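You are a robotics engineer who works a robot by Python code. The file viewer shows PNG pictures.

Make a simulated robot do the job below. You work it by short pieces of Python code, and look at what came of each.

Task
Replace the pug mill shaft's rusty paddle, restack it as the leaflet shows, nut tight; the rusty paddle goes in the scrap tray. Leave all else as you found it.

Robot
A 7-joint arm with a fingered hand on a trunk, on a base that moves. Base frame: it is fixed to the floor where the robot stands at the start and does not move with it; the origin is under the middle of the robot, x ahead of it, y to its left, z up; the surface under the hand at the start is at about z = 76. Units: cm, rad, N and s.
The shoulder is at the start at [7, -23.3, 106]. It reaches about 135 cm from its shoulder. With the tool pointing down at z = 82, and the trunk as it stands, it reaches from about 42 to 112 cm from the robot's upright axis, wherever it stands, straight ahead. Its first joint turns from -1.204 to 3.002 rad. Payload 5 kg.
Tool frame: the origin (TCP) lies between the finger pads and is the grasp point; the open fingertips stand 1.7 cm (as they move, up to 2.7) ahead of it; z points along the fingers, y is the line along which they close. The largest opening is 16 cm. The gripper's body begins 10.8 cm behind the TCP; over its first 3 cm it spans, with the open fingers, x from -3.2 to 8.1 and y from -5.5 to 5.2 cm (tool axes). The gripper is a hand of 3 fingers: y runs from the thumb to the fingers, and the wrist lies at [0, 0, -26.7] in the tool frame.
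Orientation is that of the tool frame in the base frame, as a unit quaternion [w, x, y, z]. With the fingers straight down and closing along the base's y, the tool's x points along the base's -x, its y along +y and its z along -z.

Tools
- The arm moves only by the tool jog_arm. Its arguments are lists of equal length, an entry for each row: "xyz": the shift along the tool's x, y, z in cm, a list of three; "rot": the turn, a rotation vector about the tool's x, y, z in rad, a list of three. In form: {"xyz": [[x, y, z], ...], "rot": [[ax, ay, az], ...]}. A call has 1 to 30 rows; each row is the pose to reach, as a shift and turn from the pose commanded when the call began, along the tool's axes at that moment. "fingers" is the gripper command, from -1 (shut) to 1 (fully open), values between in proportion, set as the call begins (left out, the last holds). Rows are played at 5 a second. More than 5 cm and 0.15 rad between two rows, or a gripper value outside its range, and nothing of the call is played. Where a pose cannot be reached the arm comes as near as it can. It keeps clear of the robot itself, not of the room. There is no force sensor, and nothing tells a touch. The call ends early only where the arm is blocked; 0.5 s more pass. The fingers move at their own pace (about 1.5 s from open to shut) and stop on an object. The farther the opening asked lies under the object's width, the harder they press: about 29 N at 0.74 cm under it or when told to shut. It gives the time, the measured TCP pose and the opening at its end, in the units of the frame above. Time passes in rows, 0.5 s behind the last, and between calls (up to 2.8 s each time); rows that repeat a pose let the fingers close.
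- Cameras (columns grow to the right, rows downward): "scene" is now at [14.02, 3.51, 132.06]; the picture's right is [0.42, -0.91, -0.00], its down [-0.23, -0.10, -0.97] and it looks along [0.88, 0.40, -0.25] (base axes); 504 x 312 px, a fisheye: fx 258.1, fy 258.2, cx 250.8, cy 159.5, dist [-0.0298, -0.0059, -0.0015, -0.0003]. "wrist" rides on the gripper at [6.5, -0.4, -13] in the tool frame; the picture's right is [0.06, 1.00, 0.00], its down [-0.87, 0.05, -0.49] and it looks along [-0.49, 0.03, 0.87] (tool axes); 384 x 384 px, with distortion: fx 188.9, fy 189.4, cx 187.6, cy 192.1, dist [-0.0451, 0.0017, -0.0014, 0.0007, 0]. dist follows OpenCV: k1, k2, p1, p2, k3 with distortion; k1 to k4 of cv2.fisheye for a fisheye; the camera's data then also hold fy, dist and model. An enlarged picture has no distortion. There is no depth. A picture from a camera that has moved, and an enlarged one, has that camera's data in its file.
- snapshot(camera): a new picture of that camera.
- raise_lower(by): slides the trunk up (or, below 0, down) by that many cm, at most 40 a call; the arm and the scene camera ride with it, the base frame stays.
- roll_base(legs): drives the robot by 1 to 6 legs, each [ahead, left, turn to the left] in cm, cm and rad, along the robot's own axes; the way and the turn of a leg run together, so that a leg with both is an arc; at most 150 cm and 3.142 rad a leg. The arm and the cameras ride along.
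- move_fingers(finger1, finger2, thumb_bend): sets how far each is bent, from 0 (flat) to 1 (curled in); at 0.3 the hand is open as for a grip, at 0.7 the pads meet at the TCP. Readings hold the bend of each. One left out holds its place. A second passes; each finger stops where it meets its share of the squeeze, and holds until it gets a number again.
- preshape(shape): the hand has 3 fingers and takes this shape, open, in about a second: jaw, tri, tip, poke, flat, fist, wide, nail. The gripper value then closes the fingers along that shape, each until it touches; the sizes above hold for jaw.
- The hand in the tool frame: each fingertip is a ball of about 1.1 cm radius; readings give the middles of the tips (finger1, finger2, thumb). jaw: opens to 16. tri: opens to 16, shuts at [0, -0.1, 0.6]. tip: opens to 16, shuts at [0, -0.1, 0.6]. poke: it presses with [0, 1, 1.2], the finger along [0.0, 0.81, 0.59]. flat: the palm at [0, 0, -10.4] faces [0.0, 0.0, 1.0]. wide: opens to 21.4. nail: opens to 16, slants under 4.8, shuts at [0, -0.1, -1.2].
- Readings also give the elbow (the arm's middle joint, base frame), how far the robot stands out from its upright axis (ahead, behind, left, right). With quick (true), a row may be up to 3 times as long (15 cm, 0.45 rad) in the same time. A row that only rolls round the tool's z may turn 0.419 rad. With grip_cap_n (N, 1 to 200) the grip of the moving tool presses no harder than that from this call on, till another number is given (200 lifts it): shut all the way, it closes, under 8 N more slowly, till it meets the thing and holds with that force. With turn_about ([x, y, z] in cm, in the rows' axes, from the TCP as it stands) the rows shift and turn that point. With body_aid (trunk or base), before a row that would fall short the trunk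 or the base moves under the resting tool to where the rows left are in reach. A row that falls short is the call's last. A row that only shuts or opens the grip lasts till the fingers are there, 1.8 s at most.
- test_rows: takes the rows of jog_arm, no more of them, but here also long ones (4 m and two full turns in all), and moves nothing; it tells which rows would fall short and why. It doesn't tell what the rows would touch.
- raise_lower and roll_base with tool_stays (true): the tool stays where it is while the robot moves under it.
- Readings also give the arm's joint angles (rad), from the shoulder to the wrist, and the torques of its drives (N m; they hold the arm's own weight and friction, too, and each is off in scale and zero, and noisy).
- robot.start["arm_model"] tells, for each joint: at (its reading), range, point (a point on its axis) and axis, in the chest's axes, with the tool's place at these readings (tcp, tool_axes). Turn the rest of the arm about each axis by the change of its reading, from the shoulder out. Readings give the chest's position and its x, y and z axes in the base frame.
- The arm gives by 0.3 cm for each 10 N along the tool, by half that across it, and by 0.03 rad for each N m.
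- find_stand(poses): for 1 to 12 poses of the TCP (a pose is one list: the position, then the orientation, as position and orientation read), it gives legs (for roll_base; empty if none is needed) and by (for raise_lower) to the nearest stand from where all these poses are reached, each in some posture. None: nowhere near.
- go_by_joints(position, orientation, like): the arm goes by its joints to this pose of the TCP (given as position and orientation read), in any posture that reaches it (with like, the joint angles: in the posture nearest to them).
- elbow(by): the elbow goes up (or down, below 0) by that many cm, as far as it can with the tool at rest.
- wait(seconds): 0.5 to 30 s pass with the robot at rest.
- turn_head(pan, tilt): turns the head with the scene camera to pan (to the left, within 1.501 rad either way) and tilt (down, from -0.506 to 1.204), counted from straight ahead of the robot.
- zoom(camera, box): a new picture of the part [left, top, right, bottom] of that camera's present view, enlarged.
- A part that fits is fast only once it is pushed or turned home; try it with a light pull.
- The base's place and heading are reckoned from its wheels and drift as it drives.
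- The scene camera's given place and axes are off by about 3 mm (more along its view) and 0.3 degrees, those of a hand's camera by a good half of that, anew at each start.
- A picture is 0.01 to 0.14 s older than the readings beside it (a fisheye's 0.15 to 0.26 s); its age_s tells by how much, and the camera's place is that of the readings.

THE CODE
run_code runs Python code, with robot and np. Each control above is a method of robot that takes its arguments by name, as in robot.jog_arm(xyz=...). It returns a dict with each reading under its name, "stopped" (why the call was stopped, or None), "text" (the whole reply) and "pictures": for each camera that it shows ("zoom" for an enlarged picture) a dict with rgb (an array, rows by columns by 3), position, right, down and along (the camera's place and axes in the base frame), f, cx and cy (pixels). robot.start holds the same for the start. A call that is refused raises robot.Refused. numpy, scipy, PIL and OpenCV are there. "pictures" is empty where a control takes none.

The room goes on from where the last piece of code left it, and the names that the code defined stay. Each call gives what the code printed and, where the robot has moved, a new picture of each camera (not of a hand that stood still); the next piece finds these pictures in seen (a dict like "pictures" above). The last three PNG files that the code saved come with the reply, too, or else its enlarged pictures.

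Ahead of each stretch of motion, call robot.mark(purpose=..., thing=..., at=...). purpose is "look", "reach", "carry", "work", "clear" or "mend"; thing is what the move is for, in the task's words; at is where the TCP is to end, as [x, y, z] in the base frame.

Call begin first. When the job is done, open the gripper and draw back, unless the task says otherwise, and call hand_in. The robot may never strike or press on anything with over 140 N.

Request:
begin()

```text
The code runs in /workdir/runs/start0.
t: 0.0
position: [69.05, -7.97, 112.38]
orientation: [-0.002, 0.001, 1.0, 0.001]
grip_width: 16.0
shape: jaw
bend: [0.3, 0.3, 0.3]
fingertips: [[1.5, 8.97, 0.74], [-1.49, 9.04, 0.69], [-0.02, -9.28, 0.54]]
joint angles: [2.471, 0.401, -1.977, 1.726, -1.461, 0.798, 1.196]
joint torques: [41.73, -1.59, 15.04, -18.33, 0.25, 0.33, 0.39]
elbow: [40.76, -42.03, 146.56]
trunk travel left (down, up): [-45.0, 49.0]
robot x, y, heading: [-0.01, -0.0, 0.003]
stands out: [75.3, 28.0, 28.0, 51.5]
chest position: [0.36, -0.32, 105.95]
chest axes: [[1.0, 0.0, -0.004], [0.0, 1.0, 0.0028], [0.004, -0.0028, 1.0]]
head pan, tilt: [0.429, 0.255]
at 0 s; pictures: scene, wrist
```

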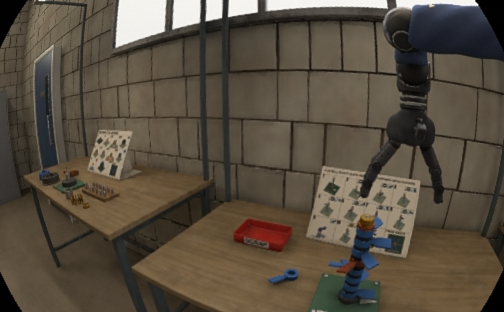

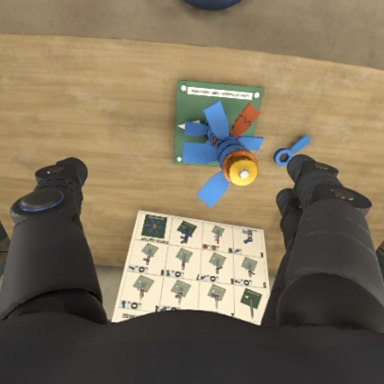

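```python
from PIL import Image
print(robot.start.keys())
print(robot.start['arm_model'])
for k,v in robot.start['pictures'].items():
    print(k,{a:b for a,b in v.items() if a!='rgb'})
r=robot.zoom(camera='scene',box=[300,160,430,260])
print({a:b for a,b in r['pictures']['zoom'].items() if a!='rgb'}, r['pictures']['zoom']['rgb'].shape)
r=robot.zoom(camera='wrist',box=[110,200,280,330])
r=robot.zoom(camera='wrist',box=[165,70,315,220])
```

```text
dict_keys(['stopped', 'text', 't', 'position', 'orientation', 'grip_width', 'shape', 'bend', 'fingertips', 'joint angles', 'joint torques', 'elbow', 'trunk travel left (down, up)', 'robot x, y, heading', 'stands out', 'chest position', 'chest axes', 'head pan, tilt', 'pictures', 'arm_model'])
{'at': [2.47121, 0.40195, -1.97798, 1.72665, -1.46084, 0.79727, 1.1952], 'range': [[-1.15192, 2.96706], [-0.40143, 2.56563], [-2.56563, 2.56563], [0.03491, 2.51327], [-1.46608, 1.46608], [-2.00713, 2.00713], [-3.00197, 3.00197]], 'point': [[6.58, -14.23, 0.12], [6.58, -23.02, 0.15], [16.16, -29.58, 12.35], [40.54, -41.69, 40.97], [61.57, -4.67, 40.39], [67.88, -7.17, 33.86], [67.92, -7.2, 28.36]], 'axis': [[0.0, -1.0, 0.0028], [0.7861, -0.0018, -0.6181], [0.5689, -0.3892, 0.7245], [-0.6261, 0.3664, 0.6883], [0.6448, -0.2532, 0.7212], [0.3672, 0.9301, -0.0017], [0.0071, -0.0047, -1.0]], 'slides': [False, False, False, False, False, False, False], 'tcp': [68.07, -7.3, 7.19], 'tool_axes': [[-1.0, 0.0004, -0.0071], [0.0004, 1.0, -0.0047], [0.0071, -0.0047, -1.0]]}
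scene {'position': array([ 14.02,   3.51, 132.06]), 'right': array([ 0.4157, -0.9095, -0.0042]), 'down': array([-0.2327, -0.1019, -0.9672]), 'along': array([ 0.8793,  0.403 , -0.254 ]), 'f': 258.1, 'cx': 250.8, 'cy': 159.5, 'fy': 258.2, 'dist': array([-0.0298, -0.0059, -0.0015, -0.0003]), 'model': 'fisheye', 'age_s': 0.177}
wrist {'position': array([ 62.36,  -8.32, 125.57]), 'right': array([-0.0618,  0.9981,  0.0013]), 'down': array([0.869 , 0.0533, 0.492 ]), 'along': array([ 0.491 ,  0.0316, -0.8706]), 'f': 188.9, 'cx': 187.6, 'cy': 192.1, 'fy': 189.4, 'dist': array([-0.0451,  0.0017, -0.0014,  0.0007,  0.    ]), 'model': 'radial', 'age_s': 0.017}
{'position': array([ 14.02,   3.51, 132.06]), 'right': array([ 0.4157, -0.9095, -0.0042]), 'down': array([-0.2327, -0.1019, -0.9672]), 'along': array([ 0.8793,  0.403 , -0.254 ]), 'f': 688.9, 'cx': -133.4, 'cy': 72.4, 'age_s': 0.177} (504, 504, 3)
at 0 s; pictures: 002_zoom.png, 003_zoom.png, 004_zoom.png
```

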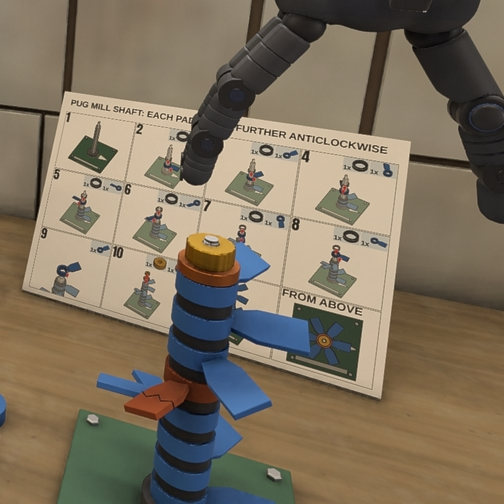

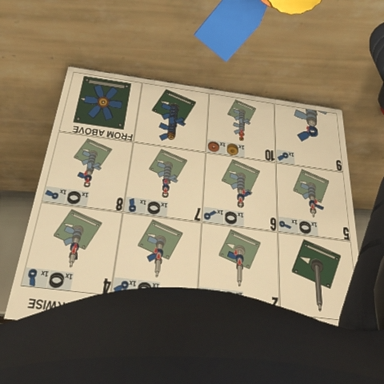

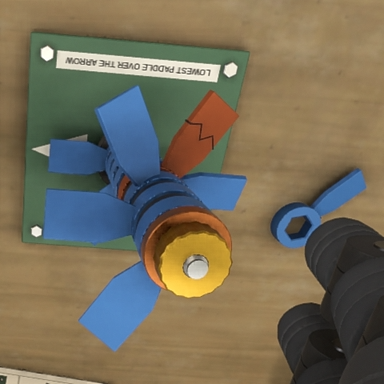

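```python
import cv2
def Z(cam,box,name=None,up=1,rot=False):
    r=robot.zoom(camera=cam,box=list(box)); p=r['pictures']['zoom']
    if name:
        im=Image.fromarray(p['rgb'])
        if up!=1: im=im.resize((int(im.width*up),int(im.height*up)),Image.LANCZOS)
        if rot: im=im.rotate(180)
        im.save(name)
    return p
p1=Z('scene',[315,160,375,220],'a.png',2)
p2=Z('scene',[365,165,425,225],'b.png',2)
p3=Z('scene',[318,208,402,292+20],'c.png',2)
```

```text
at 0 s; pictures: a.png, b.png, c.png
```

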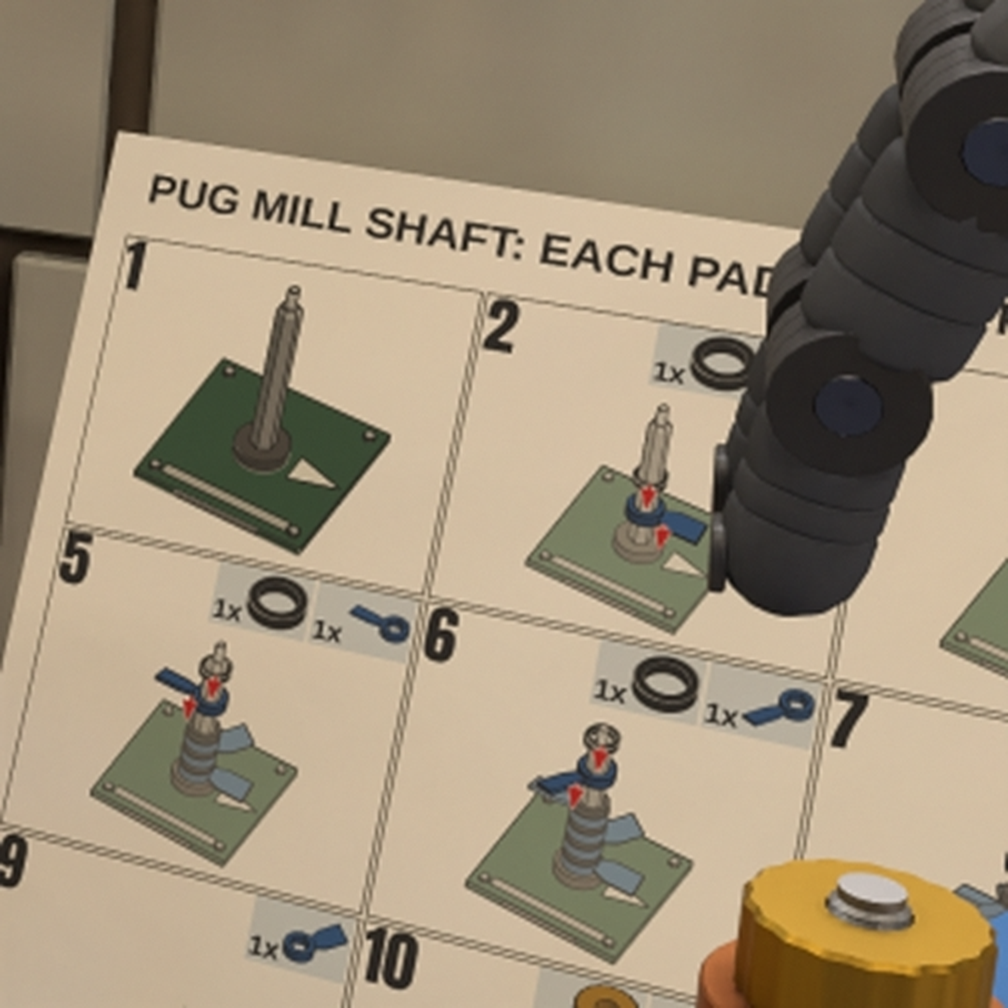

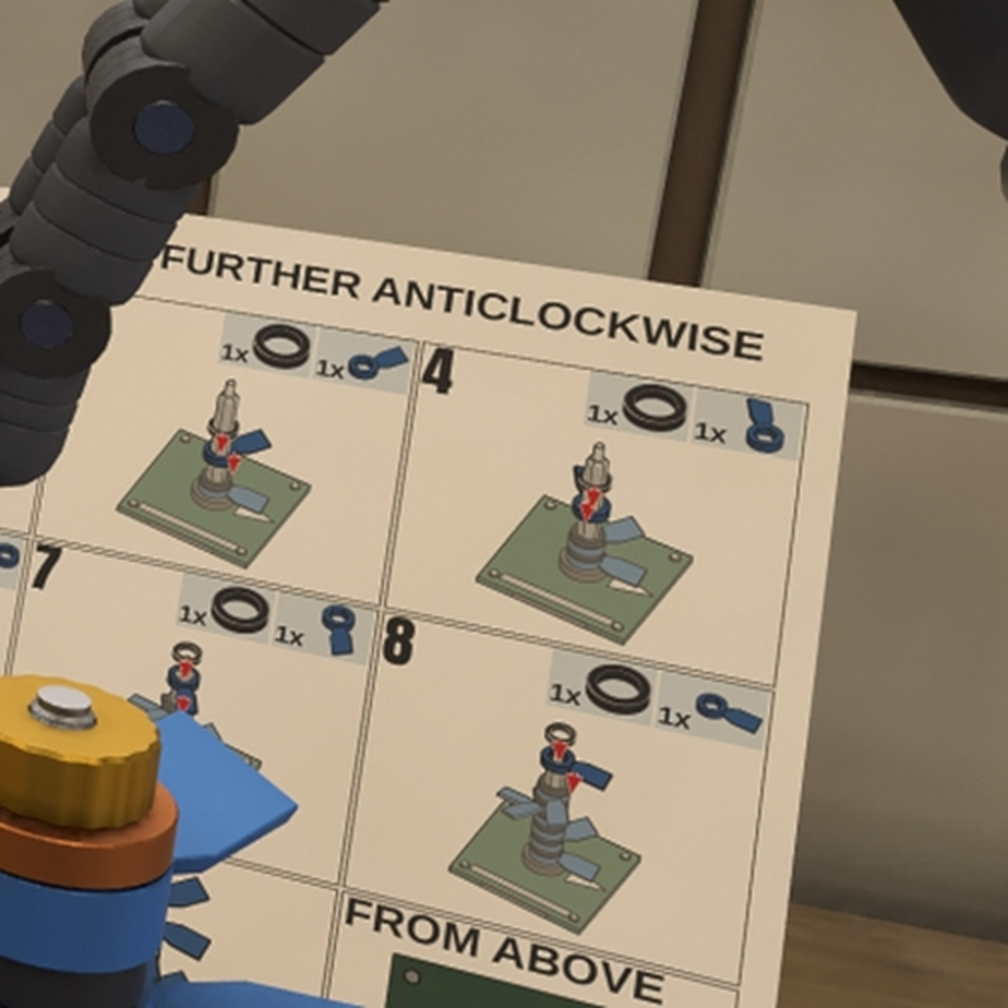

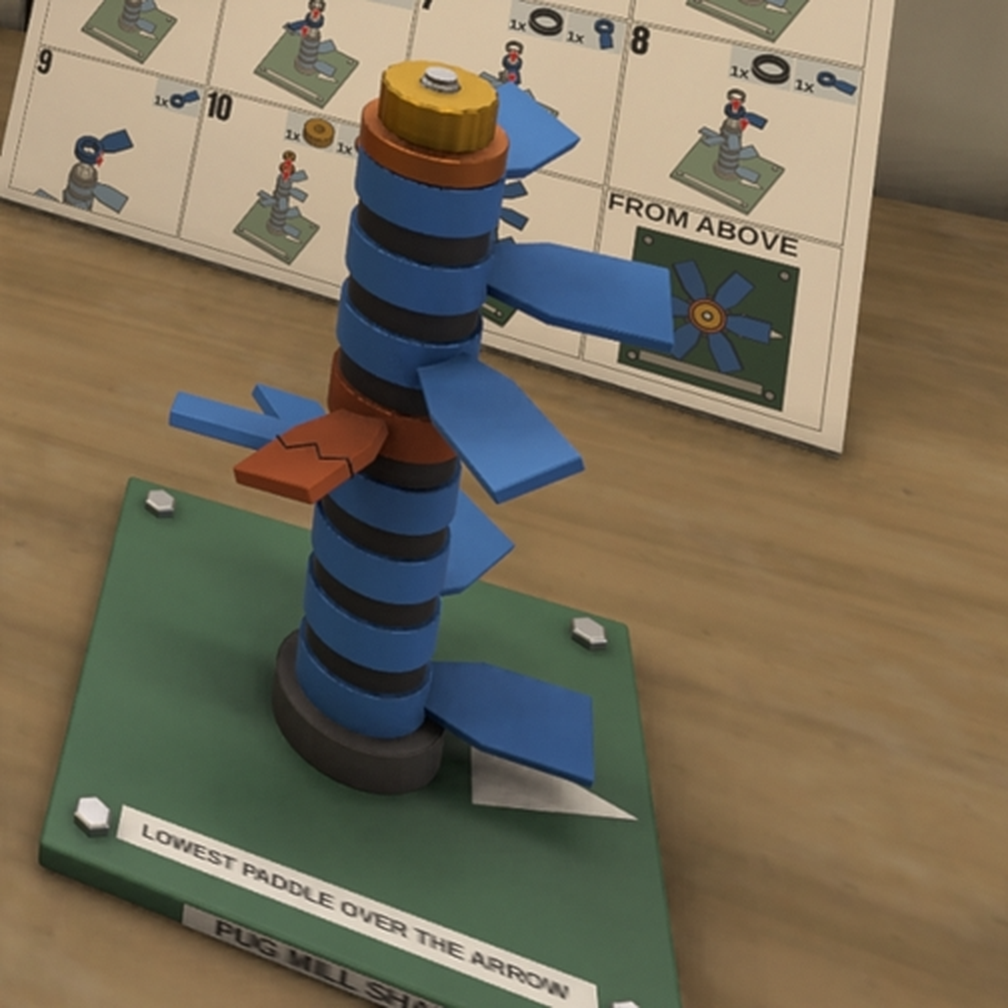

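```python
start_w=robot.start['pictures']['wrist']; start_s=robot.start['pictures']['scene']
zs0=p3
zw0=Z('wrist',[185,95,285,215])
zw1=Z('wrist',[262,125,322,185])
zw2=Z('wrist',[208,138,272,202])
zs1=Z('scene',[258,250,310,302])
robot.mark(purpose='look',thing='pug mill shaft',at=[69.05,-7.97,112.38])
r=robot.turn_head(pan=-0.05,tilt=0.62)
print(r['text'])
```

```text
t: 1.3
position: [69.0, -7.95, 112.35]
orientation: [-0.002, 0.001, 1.0, 0.001]
grip_width: 16.0
shape: jaw
bend: [0.3, 0.3, 0.3]
fingertips: [[1.5, 8.97, 0.74], [-1.49, 9.04, 0.69], [-0.02, -9.28, 0.54]]
joint angles: [2.471, 0.403, -1.977, 1.728, -1.461, 0.798, 1.197]
joint torques: [42.49, -1.32, 14.6, -17.59, 0.06, 0.41, 0.45]
elbow: [40.76, -42.03, 146.56]
trunk travel left (down, up): [-45.0, 49.0]
robot x, y, heading: [-0.01, -0.0, 0.003]
stands out: [75.3, 28.0, 28.0, 51.6]
chest position: [0.36, -0.32, 105.95]
chest axes: [[1.0, 0.0, -0.004], [0.0, 1.0, 0.0028], [0.004, -0.0028, 1.0]]
head pan, tilt: [-0.049, 0.618]
at 1 s; pictures: scene, wrist, 009_zoom.png, 010_zoom.png, 011_zoom.png
```

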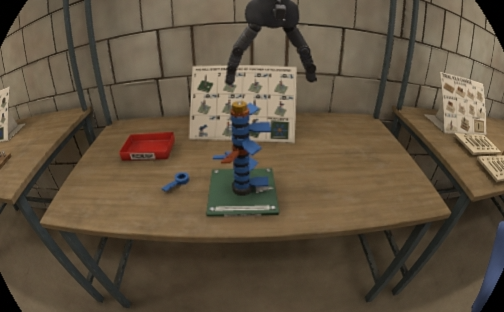

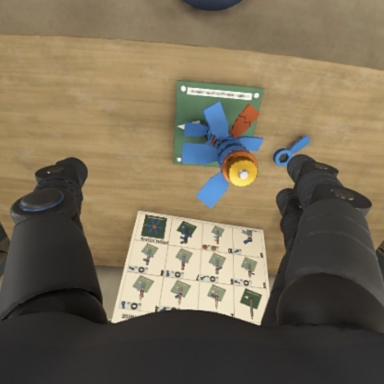

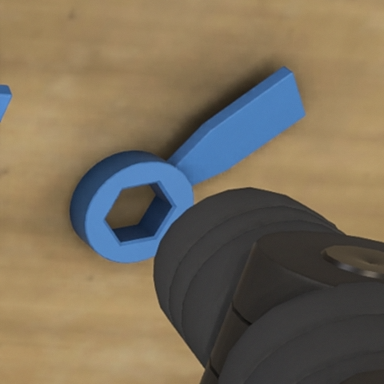

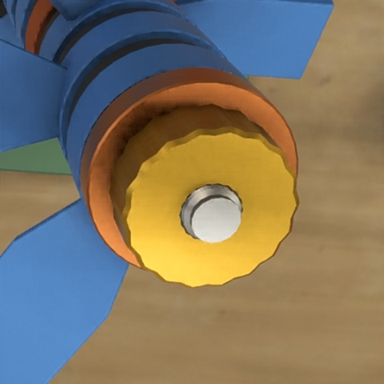

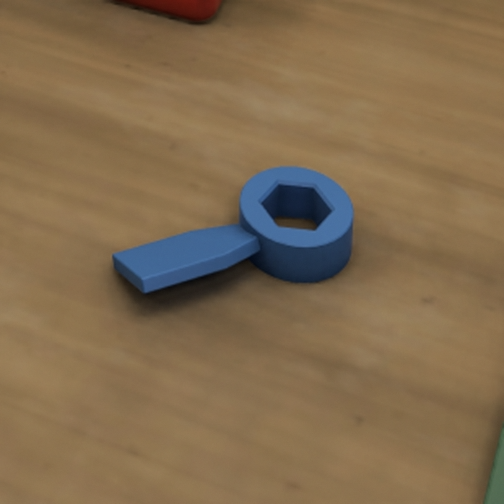

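```python
s1=seen['scene']; w1=seen['wrist']
print({a:b for a,b in s1.items() if a!='rgb'})
zA=Z('scene',[210,95,275,160],'a.png',2)
zB=Z('scene',[200,140,285,225],'b.png',2)
zC=Z('scene',[110,120,200,210],'c.png',2)
for z in (zA,zB,zC,zw0,zw1,zw2,zs1): print({a:b for a,b in z.items() if a!='rgb'})
```

```text
{'position': array([ 14.29,  -0.81, 128.71]), 'right': array([-0.0497, -0.9988, -0.0026]), 'down': array([-0.5817,  0.0311, -0.8128]), 'along': array([ 0.8119, -0.0389, -0.5826]), 'f': 258.1, 'cx': 250.8, 'cy': 159.5, 'fy': 258.2, 'dist': array([-0.0298, -0.0059, -0.0015, -0.0003]), 'model': 'fisheye', 'age_s': 0.164}
{'position': array([ 14.29,  -0.81, 128.71]), 'right': array([-0.0497, -0.9988, -0.0026]), 'down': array([-0.5817,  0.0311, -0.8128]), 'along': array([ 0.8119, -0.0389, -0.5826]), 'f': 1880.2, 'cx': 315.1, 'cy': 492.4, 'age_s': 0.164}
{'position': array([ 14.29,  -0.81, 128.71]), 'right': array([-0.0497, -0.9988, -0.0026]), 'down': array([-0.5817,  0.0311, -0.8128]), 'along': array([ 0.8119, -0.0389, -0.5826]), 'f': 1477.5, 'cx': 301.9, 'cy': 113.6, 'age_s': 0.164}
{'position': array([ 14.29,  -0.81, 128.71]), 'right': array([-0.0497, -0.9988, -0.0026]), 'down': array([-0.5817,  0.0311, -0.8128]), 'along': array([ 0.8119, -0.0389, -0.5826]), 'f': 1185.3, 'cx': 740.6, 'cy': 222.2, 'age_s': 0.164}
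{'position': array([ 62.36,  -8.32, 125.57]), 'right': array([-0.0618,  0.9981,  0.0013]), 'down': array([0.869 , 0.0533, 0.492 ]), 'along': array([ 0.491 ,  0.0316, -0.8706]), 'f': 594.4, 'cx': 39.6, 'cy': 311.0, 'age_s': 0.017}
{'position': array([ 62.36,  -8.32, 125.57]), 'right': array([-0.0618,  0.9981,  0.0013]), 'down': array([0.869 , 0.0533, 0.492 ]), 'along': array([ 0.491 ,  0.0316, -0.8706]), 'f': 1146.9, 'cx': -454.7, 'cy': 421.7, 'age_s': 0.017}
{'position': array([ 62.36,  -8.32, 125.57]), 'right': array([-0.0618,  0.9981,  0.0013]), 'down': array([0.869 , 0.0533, 0.492 ]), 'along': array([ 0.491 ,  0.0316, -0.8706]), 'f': 1117.3, 'cx': -120.6, 'cy': 323.4, 'age_s': 0.017}
{'position': array([ 14.02,   3.51, 132.06]), 'right': array([ 0.4157, -0.9095, -0.0042]), 'down': array([-0.2327, -0.1019, -0.9672]), 'along': array([ 0.8793,  0.403 , -0.254 ]), 'f': 1858.3, 'cx': -22.2, 'cy': -682.9, 'age_s': 0.177}
at 1 s; pictures: a.png, b.png, c.png
```

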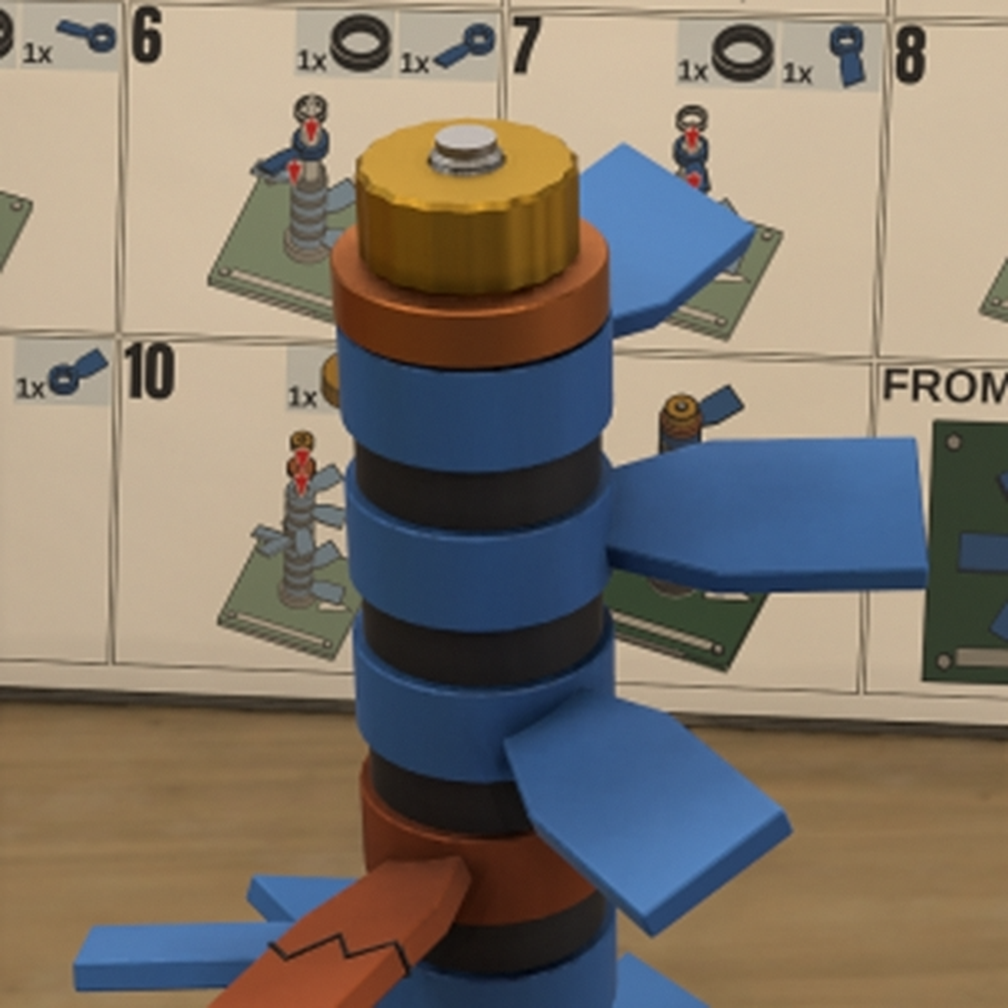

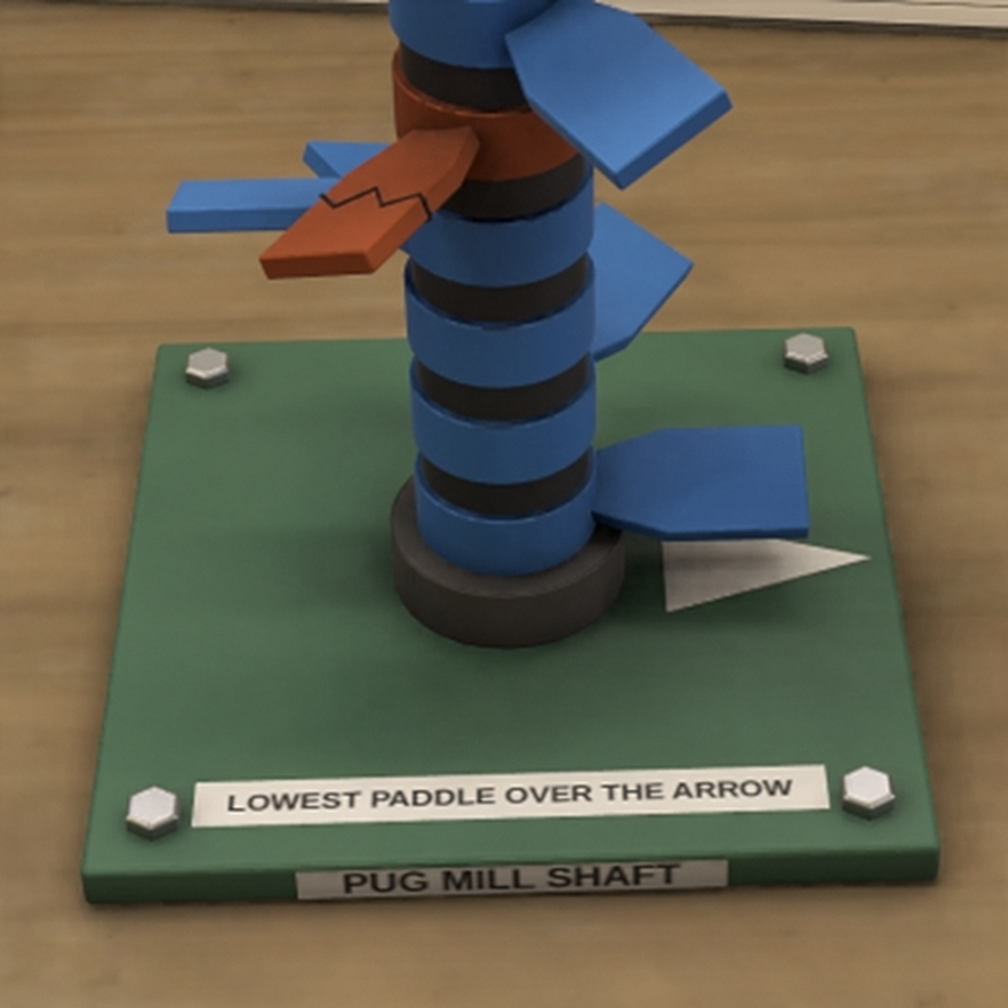

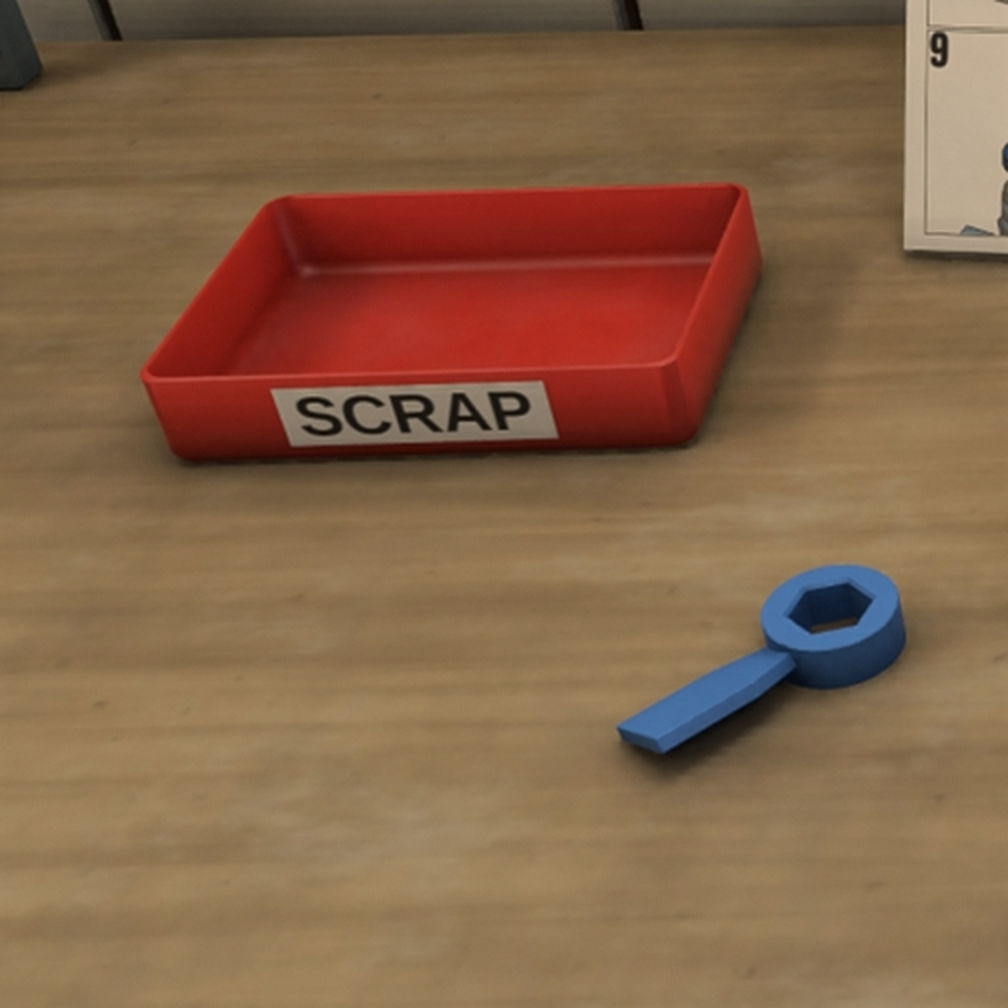

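```python
def ray(p,u,v,up=1):
    u=(u+0.5)/up-0.5; v=(v+0.5)/up-0.5
    d=p['along']+p['right']*(u-p['cx'])/p['f']+p['down']*(v-p['cy'])/p['f']
    return np.array(p['position'],float), d/np.linalg.norm(d)
def tri(*rays):
    A=np.zeros((3,3));b=np.zeros(3)
    for o,d in rays:
        M=np.eye(3)-np.outer(d,d);A+=M;b+=M@o
    X=np.linalg.solve(A,b)
    return X,[float(np.linalg.norm(np.cross(X-o,d))) for o,d in rays]
def onz(r,z):
    o,d=r; return o+d*(z-o[2])/d[2]
def proj(p,X,up=1):
    X=np.atleast_2d(X)-p['position']
    x=X@p['right'];y=X@p['down'];z=X@p['along']
    uv=np.c_[p['cx']+p['f']*x/z,p['cy']+p['f']*y/z]
    return (uv+0.5)*up-0.5
np.set_printoptions(precision=3,suppress=True)
wA=Z('wrist',[170,75,270,175],'a.png',2.5)
wB=Z('wrist',[190,135,270,215],'b.png',2.5)
wC=Z('wrist',[262,125,322,185],'c.png',2.5)
print({a:b for a,b in wA.items() if a!='rgb'})
```

```text
{'position': array([ 62.32,  -8.31, 125.55]), 'right': array([-0.062,  0.998,  0.002]), 'down': array([0.87 , 0.053, 0.491]), 'along': array([ 0.49 ,  0.033, -0.871]), 'f': 707.7, 'cx': 67.5, 'cy': 447.7, 'age_s': 0.037}
at 1 s; pictures: a.png, b.png, c.png
```

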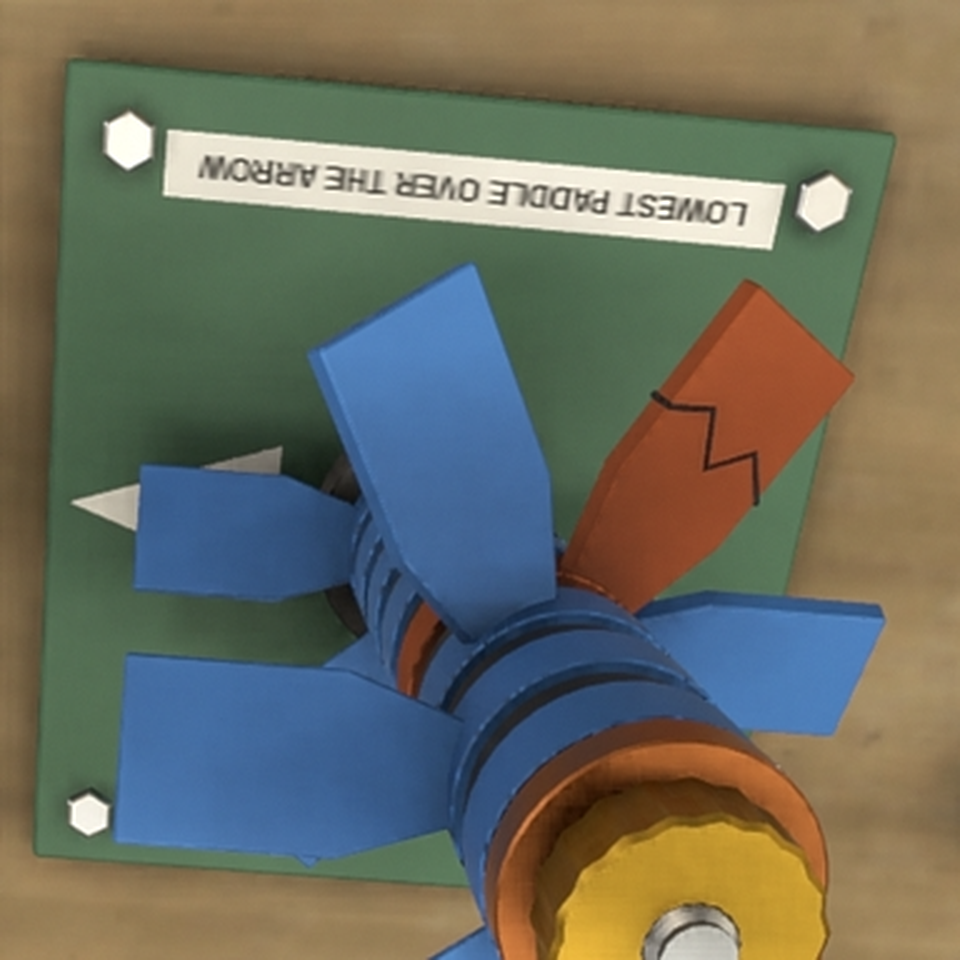

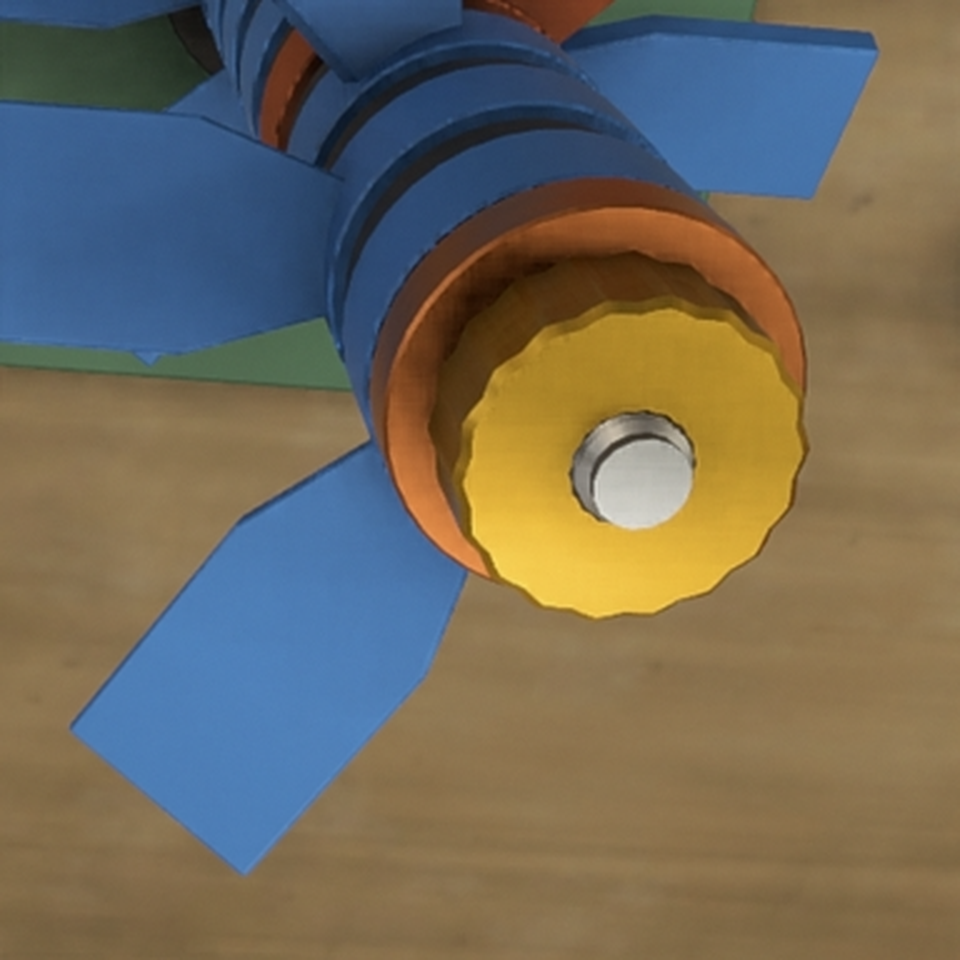

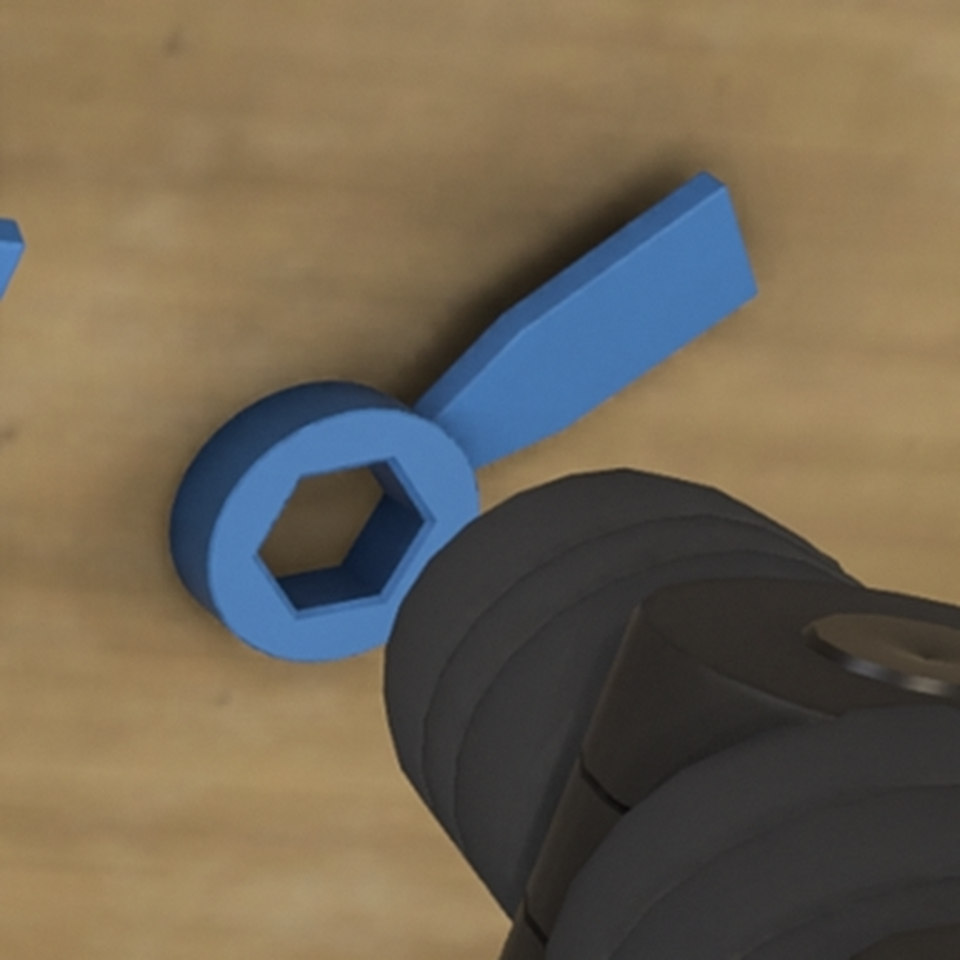

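```python
pairs={
'bolt NL':((zB,152,805),(wA,824,202)),
'bolt NR':((zB,868,786),(wA,128,140)),
'bolt FR':((zB,805,349),(wA,89,815)),
'plate NL':((zB,83,873),(wA,893,135)),
'plate NR':((zB,938,848),(wA,69,62)),
'plate FR':((zB,853,328),(wA,36,853)),
'arrow tip':((zB,871,558),(wA,70,502)),
'stud':((zA,465,138),(wB,644,483)),
'P8 a':((zA,624,143),(wB,245,874)),
'P8 b':((zA,755,229),(wB,72,727)),
'P7 a':((zA,915,438),(wA,116,842)),
'P7 b':((zA,926,568),(wA,128,655)),
'P6 a':((zA,783,811),(wA,320,354)),
'P6 b':((zA,643,915),(wA,473,265)),
'P5 a':((zB,366,253),(wA,757,284)),
'P5 b':((zB,262,259),(wA,853,376)),
'P4 a':((zB,167,211),(wA,884,618)),
'P4 b':((zB,180,182),(wA,835,735)),
'P1 a':((zB,802,427),(wA,135,587)),
'P1 b':((zB,808,528),(wA,142,466)),
'new a':((zC,660,740),(wC,725,187)),
'new b':((zC,618,728),(wC,757,292)),
'new hub':((zC,831,607),(wC,344,535)),
}
PT={}
for k,(a,b) in pairs.items():
    X,e=tri(ray(*a,up=2),ray(*b,up=2.5)); PT[k]=X; print(k,X,np.round(e,2))
for n in ['P8','P7','P6','P5','P4','P1']:
    m=(PT[n+' a']+PT[n+' b'])/2; d=m[:2]-PT['stud'][:2]
    print(n,m,np.linalg.norm(d),np.degrees(np.arctan2(d[1],d[0])),np.linalg.norm(PT[n+' a']-PT[n+' b']))
m=(PT['new a']+PT['new b'])/2; d=m-PT['new hub']; print(m,np.linalg.norm(d[:2]),np.degrees(np.arctan2(d[1],d[0])))
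for u,v in [(145,373),(672,362),(745,186),(275,198)]: print(onz(ray(zC,u,v,2),79.5))
for u,v in [(178,458),(690,445),(760,268)]: print(onz(ray(zC,u,v,2),76))
```

```text
bolt NL [62.991  7.548 77.627] [0.08 0.08]
bolt NR [62.726 -9.223 77.588] [0.07 0.07]
bolt FR [79.559 -9.499 77.471] [0.08 0.08]
plate NL [61.492  9.058 77.053] [0.07 0.07]
plate NR [ 61.213 -10.698  77.04 ] [0.07 0.07]
plate FR [ 80.935 -11.015  77.097] [0.1 0.1]
arrow tip [ 71.12  -10.341  77.15 ] [0.08 0.08]
stud [ 71.29   -0.884 104.648] [0.05 0.05]
P8 a [ 78.447  -3.76  101.459] [0.05 0.05]
P8 b [ 77.036  -6.064 100.351] [0.04 0.04]
P7 a [72.468 -8.52  98.447] [0.04 0.04]
P7 b [69.713 -8.463 97.423] [0.02 0.02]
P6 a [65.324 -5.712 95.478] [0.03 0.03]
P6 b [63.977 -3.351 94.449] [0.04 0.04]
P5 a [64.071  1.799 92.547] [0.04 0.04]
P5 b [65.487  4.132 91.47 ] [0.08 0.08]
P4 a [70.092  6.621 89.556] [0.06 0.06]
P4 b [72.823  6.626 88.491] [0.09 0.09]
P1 a [72.432 -8.538 80.542] [0.1 0.1]
P1 b [69.732 -8.484 79.491] [0.06 0.06]
new a [71.047 22.69  77.646] [0.22 0.22]
new b [72.95  24.682 76.501] [0.19 0.19]
new hub [77.248 18.336 77.741] [0.16 0.16]
P8 [ 77.742  -4.912 100.905] 7.606076427255202 -31.979921284187096 2.9202773335229373
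P7 [71.091 -8.492 97.935] 7.61081020768203 -91.50211800660817 2.939894057366475
P6 [64.651 -4.531 94.963] 7.57554694498642 -151.21748398634873 2.9060464545026687
P5 [64.779  2.965 92.009] 7.563831207756449 149.4134960817495 2.9338943672722295
P4 [71.458  6.623 89.023] 7.508859634152491 88.71997129763963 2.9314897089957603
P1 [71.082 -8.511 80.017] 7.63018701659459 -91.56152886957662 2.897464806643139
[71.998 23.686 77.073] 7.495063313841916 134.46194336758
[90.125 45.47  79.5  ]
[89.82  25.976 79.5  ]
[103.21   25.949  79.5  ]
[103.251  45.393  79.5  ]
[89.532 45.141 76.   ]
[89.353 25.888 76.   ]
[102.327  25.775  76.   ]
at 1 s; pictures: none, as the robot has not moved
```

```python
C=np.array([71.29,-0.88])
def dist_axis(r,C):
    o,d=r; dd=d[:2]/np.linalg.norm(d[:2]); w=C-o[:2]
    s=w@dd; return dd[0]*w[1]-dd[1]*w[0], o[2]+d[2]*s/np.linalg.norm(d[:2])
for n,(l,rr) in {'nut':((356,200),(580,200)),'washer':((332,290),(610,290)),'P8':((340,380),(613,380)),'S7':((356,465),(603,455)),'P6':((356,700),(615,680))}.items():
    a=dist_axis(ray(zA,*l,2),C);b=dist_axis(ray(zA,*rr,2),C); print(n,a,b,abs(a[0]-b[0]))
def front_z(p,u,v,R,up=2,C=C):
    o,d=ray(p,u,v,up); w=o[:2]-C; A=d[:2]@d[:2];B=2*w@d[:2];Cc=w@w-R*R
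    t=(-B-np.sqrt(B*B-4*A*Cc))/2/A; return (o+t*d)[2]
for n,u,v,R in [('nut top',468,209,1.85),('nut bot',468,294,1.85),('washer top',470,314,2.3),('washer bot',472,369,2.3),('P8 bot',476,471,2.3),('P7 top',478,534,2.3),('P7 bot',480,631,2.3),('P6 top',484,689,2.3),('P6 bot',484,781,2.3),('P5 top',488,838,2.3),('P5 bot',490,926,2.3),('P4 top',500,976,2.3)]:
    print(n,front_z(zA,u,v,R))
zD=Z('scene',[222,96,258,132],'a.png',2)
zE=Z('scene',[186,112,246,146],'b.png',2)
zF=Z('wrist',[160,215,232,260],'c.png',2.5,rot=True)
```

```text
nut (np.float64(-1.7462766660749456), np.float64(103.62916733040157)) (np.float64(1.8773174042640985), np.float64(103.54587664210607)) 3.623594070339044
washer (np.float64(-2.209623322747838), np.float64(102.07571392923784)) (np.float64(2.354318308837847), np.float64(101.96549524182052)) 4.563941631585685
P8 (np.float64(-2.1562326351138696), np.float64(100.44495129008519)) (np.float64(2.3949138467954003), np.float64(100.33278494960994)) 4.55114648190927
S7 (np.float64(-1.9620972335164872), np.float64(98.84841829850403)) (np.float64(2.2181818992156046), np.float64(98.93031328799704)) 4.180279132732092
P6 (np.float64(-2.1706265469725023), np.float64(94.23058700446681)) (np.float64(2.3988769319431325), np.float64(94.50622384781465)) 4.569503478915635
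nut top 104.22684771093274
nut bot 102.77747108331991
washer top 102.64382037621411
washer bot 101.68393100167522
P8 bot 99.8550116673461
P7 top 98.69295517952648
P7 bot 96.85344490687692
P6 top 95.72051576851783
P6 bot 93.87932376465169
P5 top 92.70362026136408
P5 bot 90.84264083169279
P4 top 89.74478381720411
at 1 s; pictures: a.png, b.png, c.png
```

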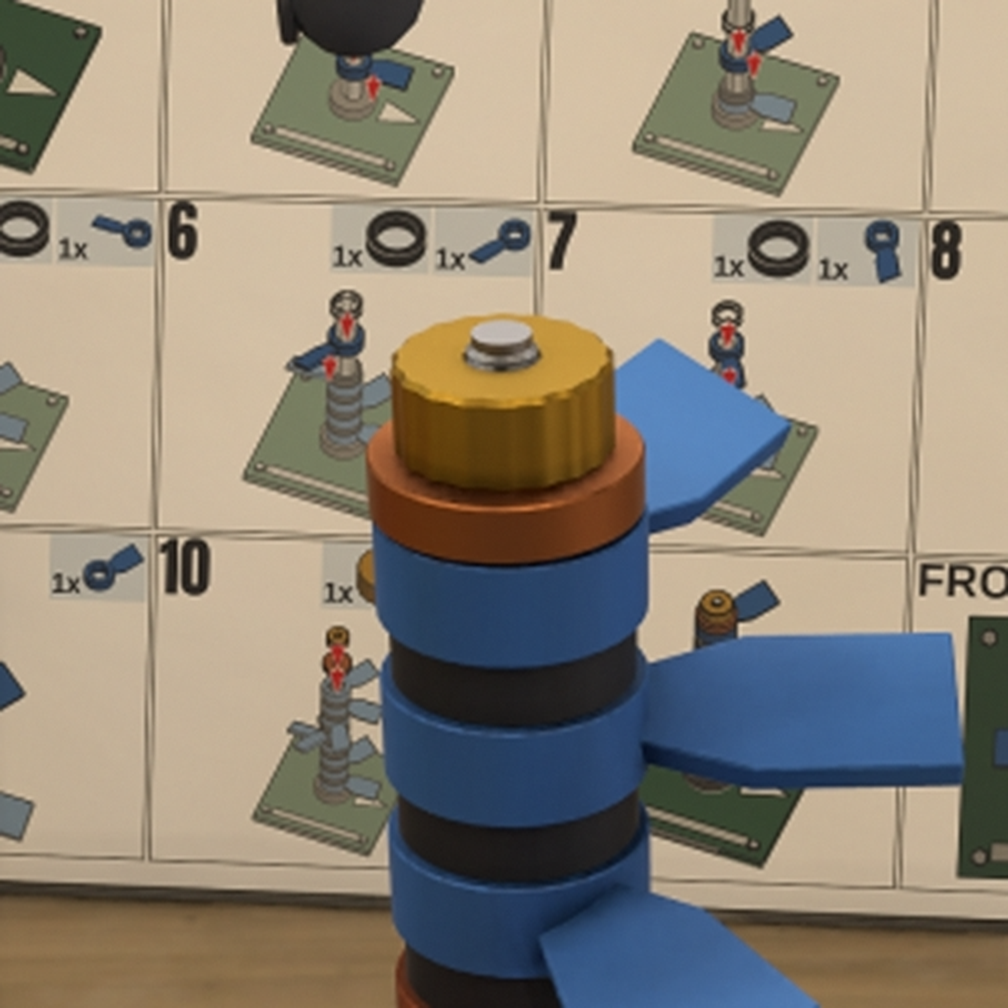

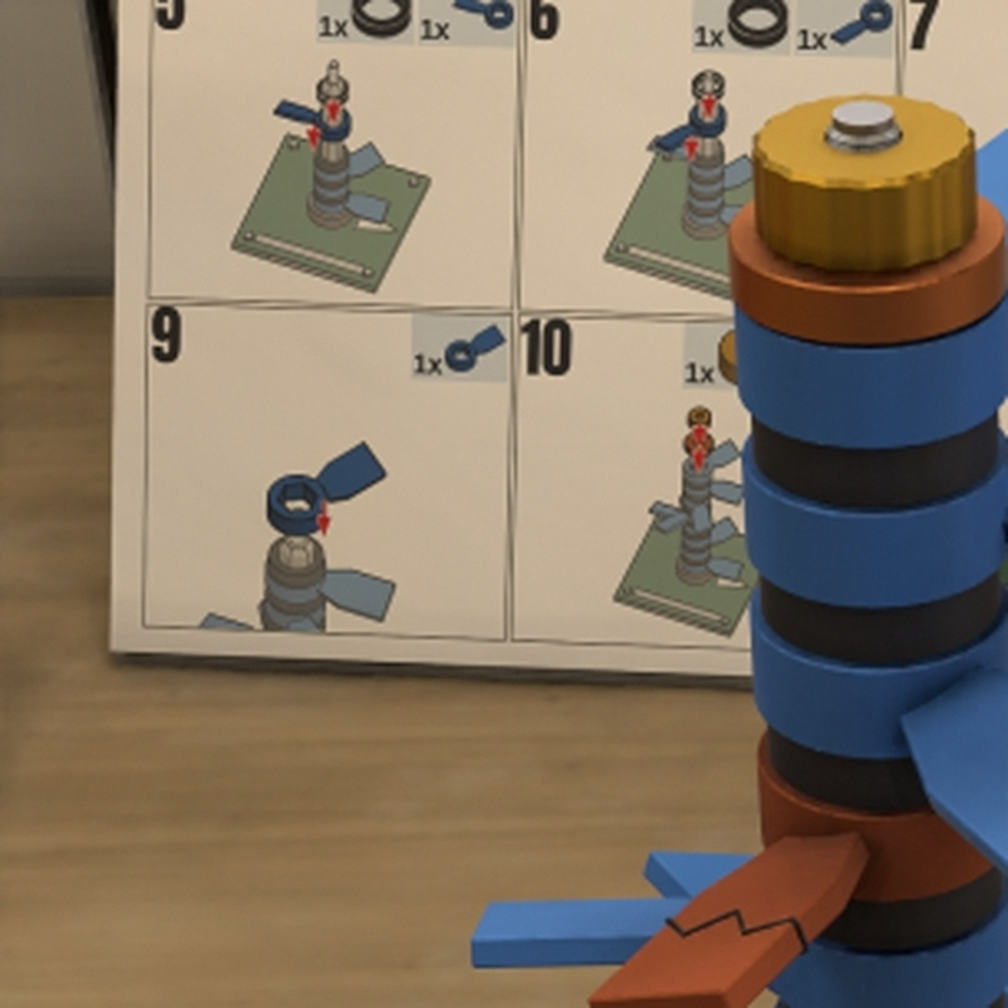

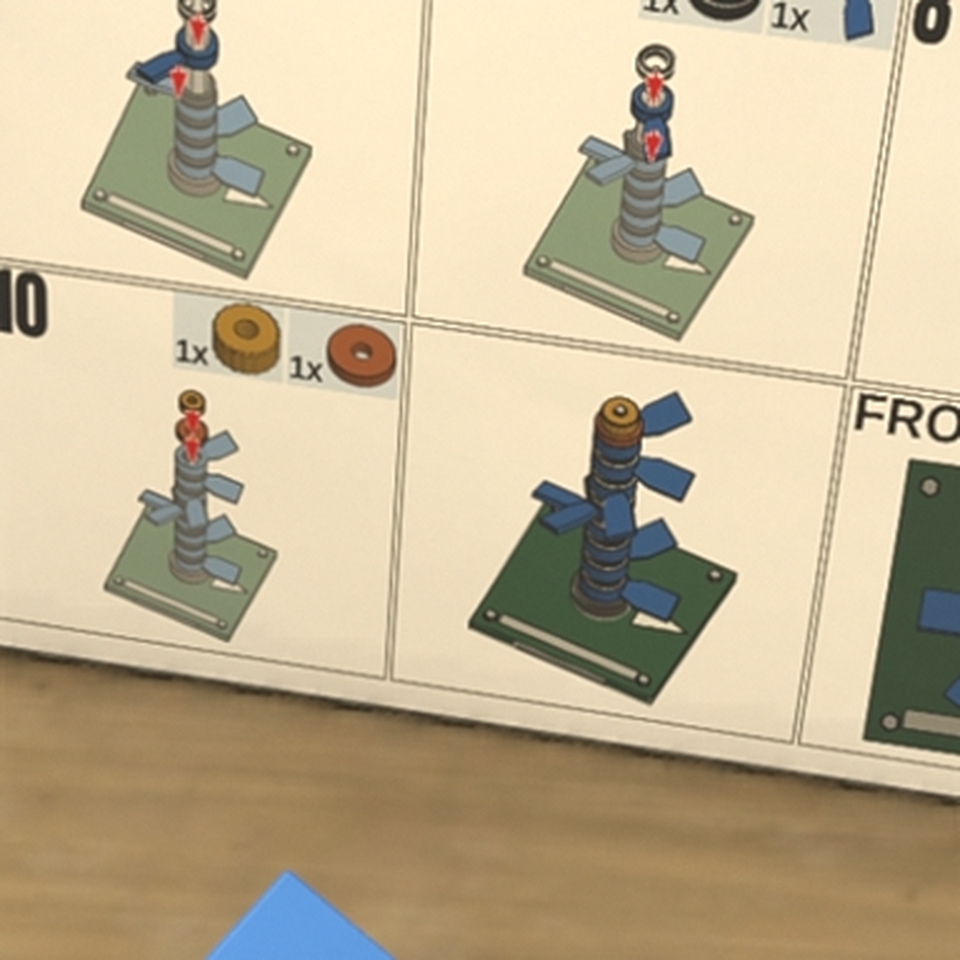

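```python
from scipy.spatial.transform import Rotation as Rot, Slerp
def q2R(q): return Rot.from_quat([q[1],q[2],q[3],q[0]])
def R2q(R):
    x,y,z,w=R.as_quat(); return [w,x,y,z]
def RY(psi,tilt=0):
    # tool pointing down, tool x (camera side) toward heading psi (deg); tilt>0 leans the hand toward the camera side
    a=np.radians(psi); x=np.array([np.cos(a),np.sin(a),0]); z=np.array([0,0,-1.]); y=np.cross(z,x)
    return Rot.from_matrix(np.c_[x,y,z])*Rot.from_rotvec([0,-np.radians(tilt),0])
cmd={'p':np.array([69.02,-7.96,112.37]),'R':q2R(r['orientation'])}
def rows(poses):
    xyz=[cmd['R'].inv().apply(np.array(p)-cmd['p']).tolist() for p,R in poses]
    rot=[(cmd['R'].inv()*R).as_rotvec().tolist() for p,R in poses]
    return xyz,rot
def test(poses):
    xyz,rot=rows(poses); t=robot.test_rows(xyz=xyz,rot=rot); print(t['text']); return t
print(RY(149,30).as_matrix())
S=[71.29,-0.88]
t=test([(S+[108],RY(100)),(S+[105],RY(100)),(S+[105],RY(200)),(S+[105],RY(300)),(S+[105],RY(400))])
print(t.keys())
t=test([(S+[109],RY(149)),(S+[96],RY(149)),(S+[109],RY(149)),([70,-22,109],RY(149)),([70,-22,78],RY(149))])
t=test([(S+[109],RY(149)),([77.2,18.3,109],RY(134)),([77.2,18.3,78],RY(134)),([77.2,18.3,90],RY(134)),([96,33,90],RY(120)),([96,33,79],RY(120))])
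# table edges
def fish_ray(p,u,v):
    K=np.array([[p['f'],0,p['cx']],[0,p['fy'],p['cy']],[0,0,1]])
    x,y=cv2.fisheye.undistortPoints(np.array([[[u,v]]],float),K,np.array(p['dist']))[0,0]
    d=p['along']+x*p['right']+y*p['down']; return np.array(p['position']),d/np.linalg.norm(d)
for u,v in [(40,222),(250,236),(450,212),(385,114),(105,122),(190,139),(295,141)]: print((u,v),onz(fish_ray(s1,u,v),75.9))
```

```text
[[-0.742  0.515  0.429]
 [ 0.446  0.857 -0.258]
 [-0.5    0.    -0.866]]
would fall short: row 5 (row 5: joint 5, 7 at its end (1 is at the shoulder); short by 0.0 cm and 0.733 rad; another posture of the arm reaches the last pose; with body_aid the robot looks for a place from which the rows are in reach)
fingertips at the last pose, as now bent (base frame): [[78.1, -6.7, 104.6], [75.8, -8.6, 104.6], [65.2, 6.3, 104.7]]
dict_keys(['stopped', 'text', 'would fall short', 'fingertips at the last pose, as now bent (base frame)', 'pictures'])
every row is in reach
fingertips at the last pose, as now bent (base frame): [[73.3, -13.4, 77.6], [75.9, -15.0, 77.6], [65.3, -29.8, 77.8]]
would fall short: row 5, 6 (row 5: the arm would meet the robot's body; short by 7.3 cm and 0.07 rad; no clear posture reaches the last pose from here; it does with the base 10.0 cm ahead and 0.0 to the left; it does with the tool turned by [0.244, -0.07, 0.0] rad about the base axes; with body_aid the robot looks for a place from which the rows are in reach)
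fingertips at the last pose, as now bent (base frame): [[102.9, 38.9, 78.6], [104.4, 36.3, 78.6], [87.9, 28.5, 78.8]]
(40, 222) [55.654 68.23  75.9  ]
(250, 236) [54.559 -2.473 75.9  ]
(450, 212) [ 53.798 -70.226  75.9  ]
(385, 114) [126.559 -79.643  75.9  ]
(105, 122) [125.858  70.725  75.9  ]
(190, 139) [103.455  19.589  75.9  ]
(295, 141) [ 99.489 -22.413  75.9  ]
at 1 s; pictures: scene, wrist
```

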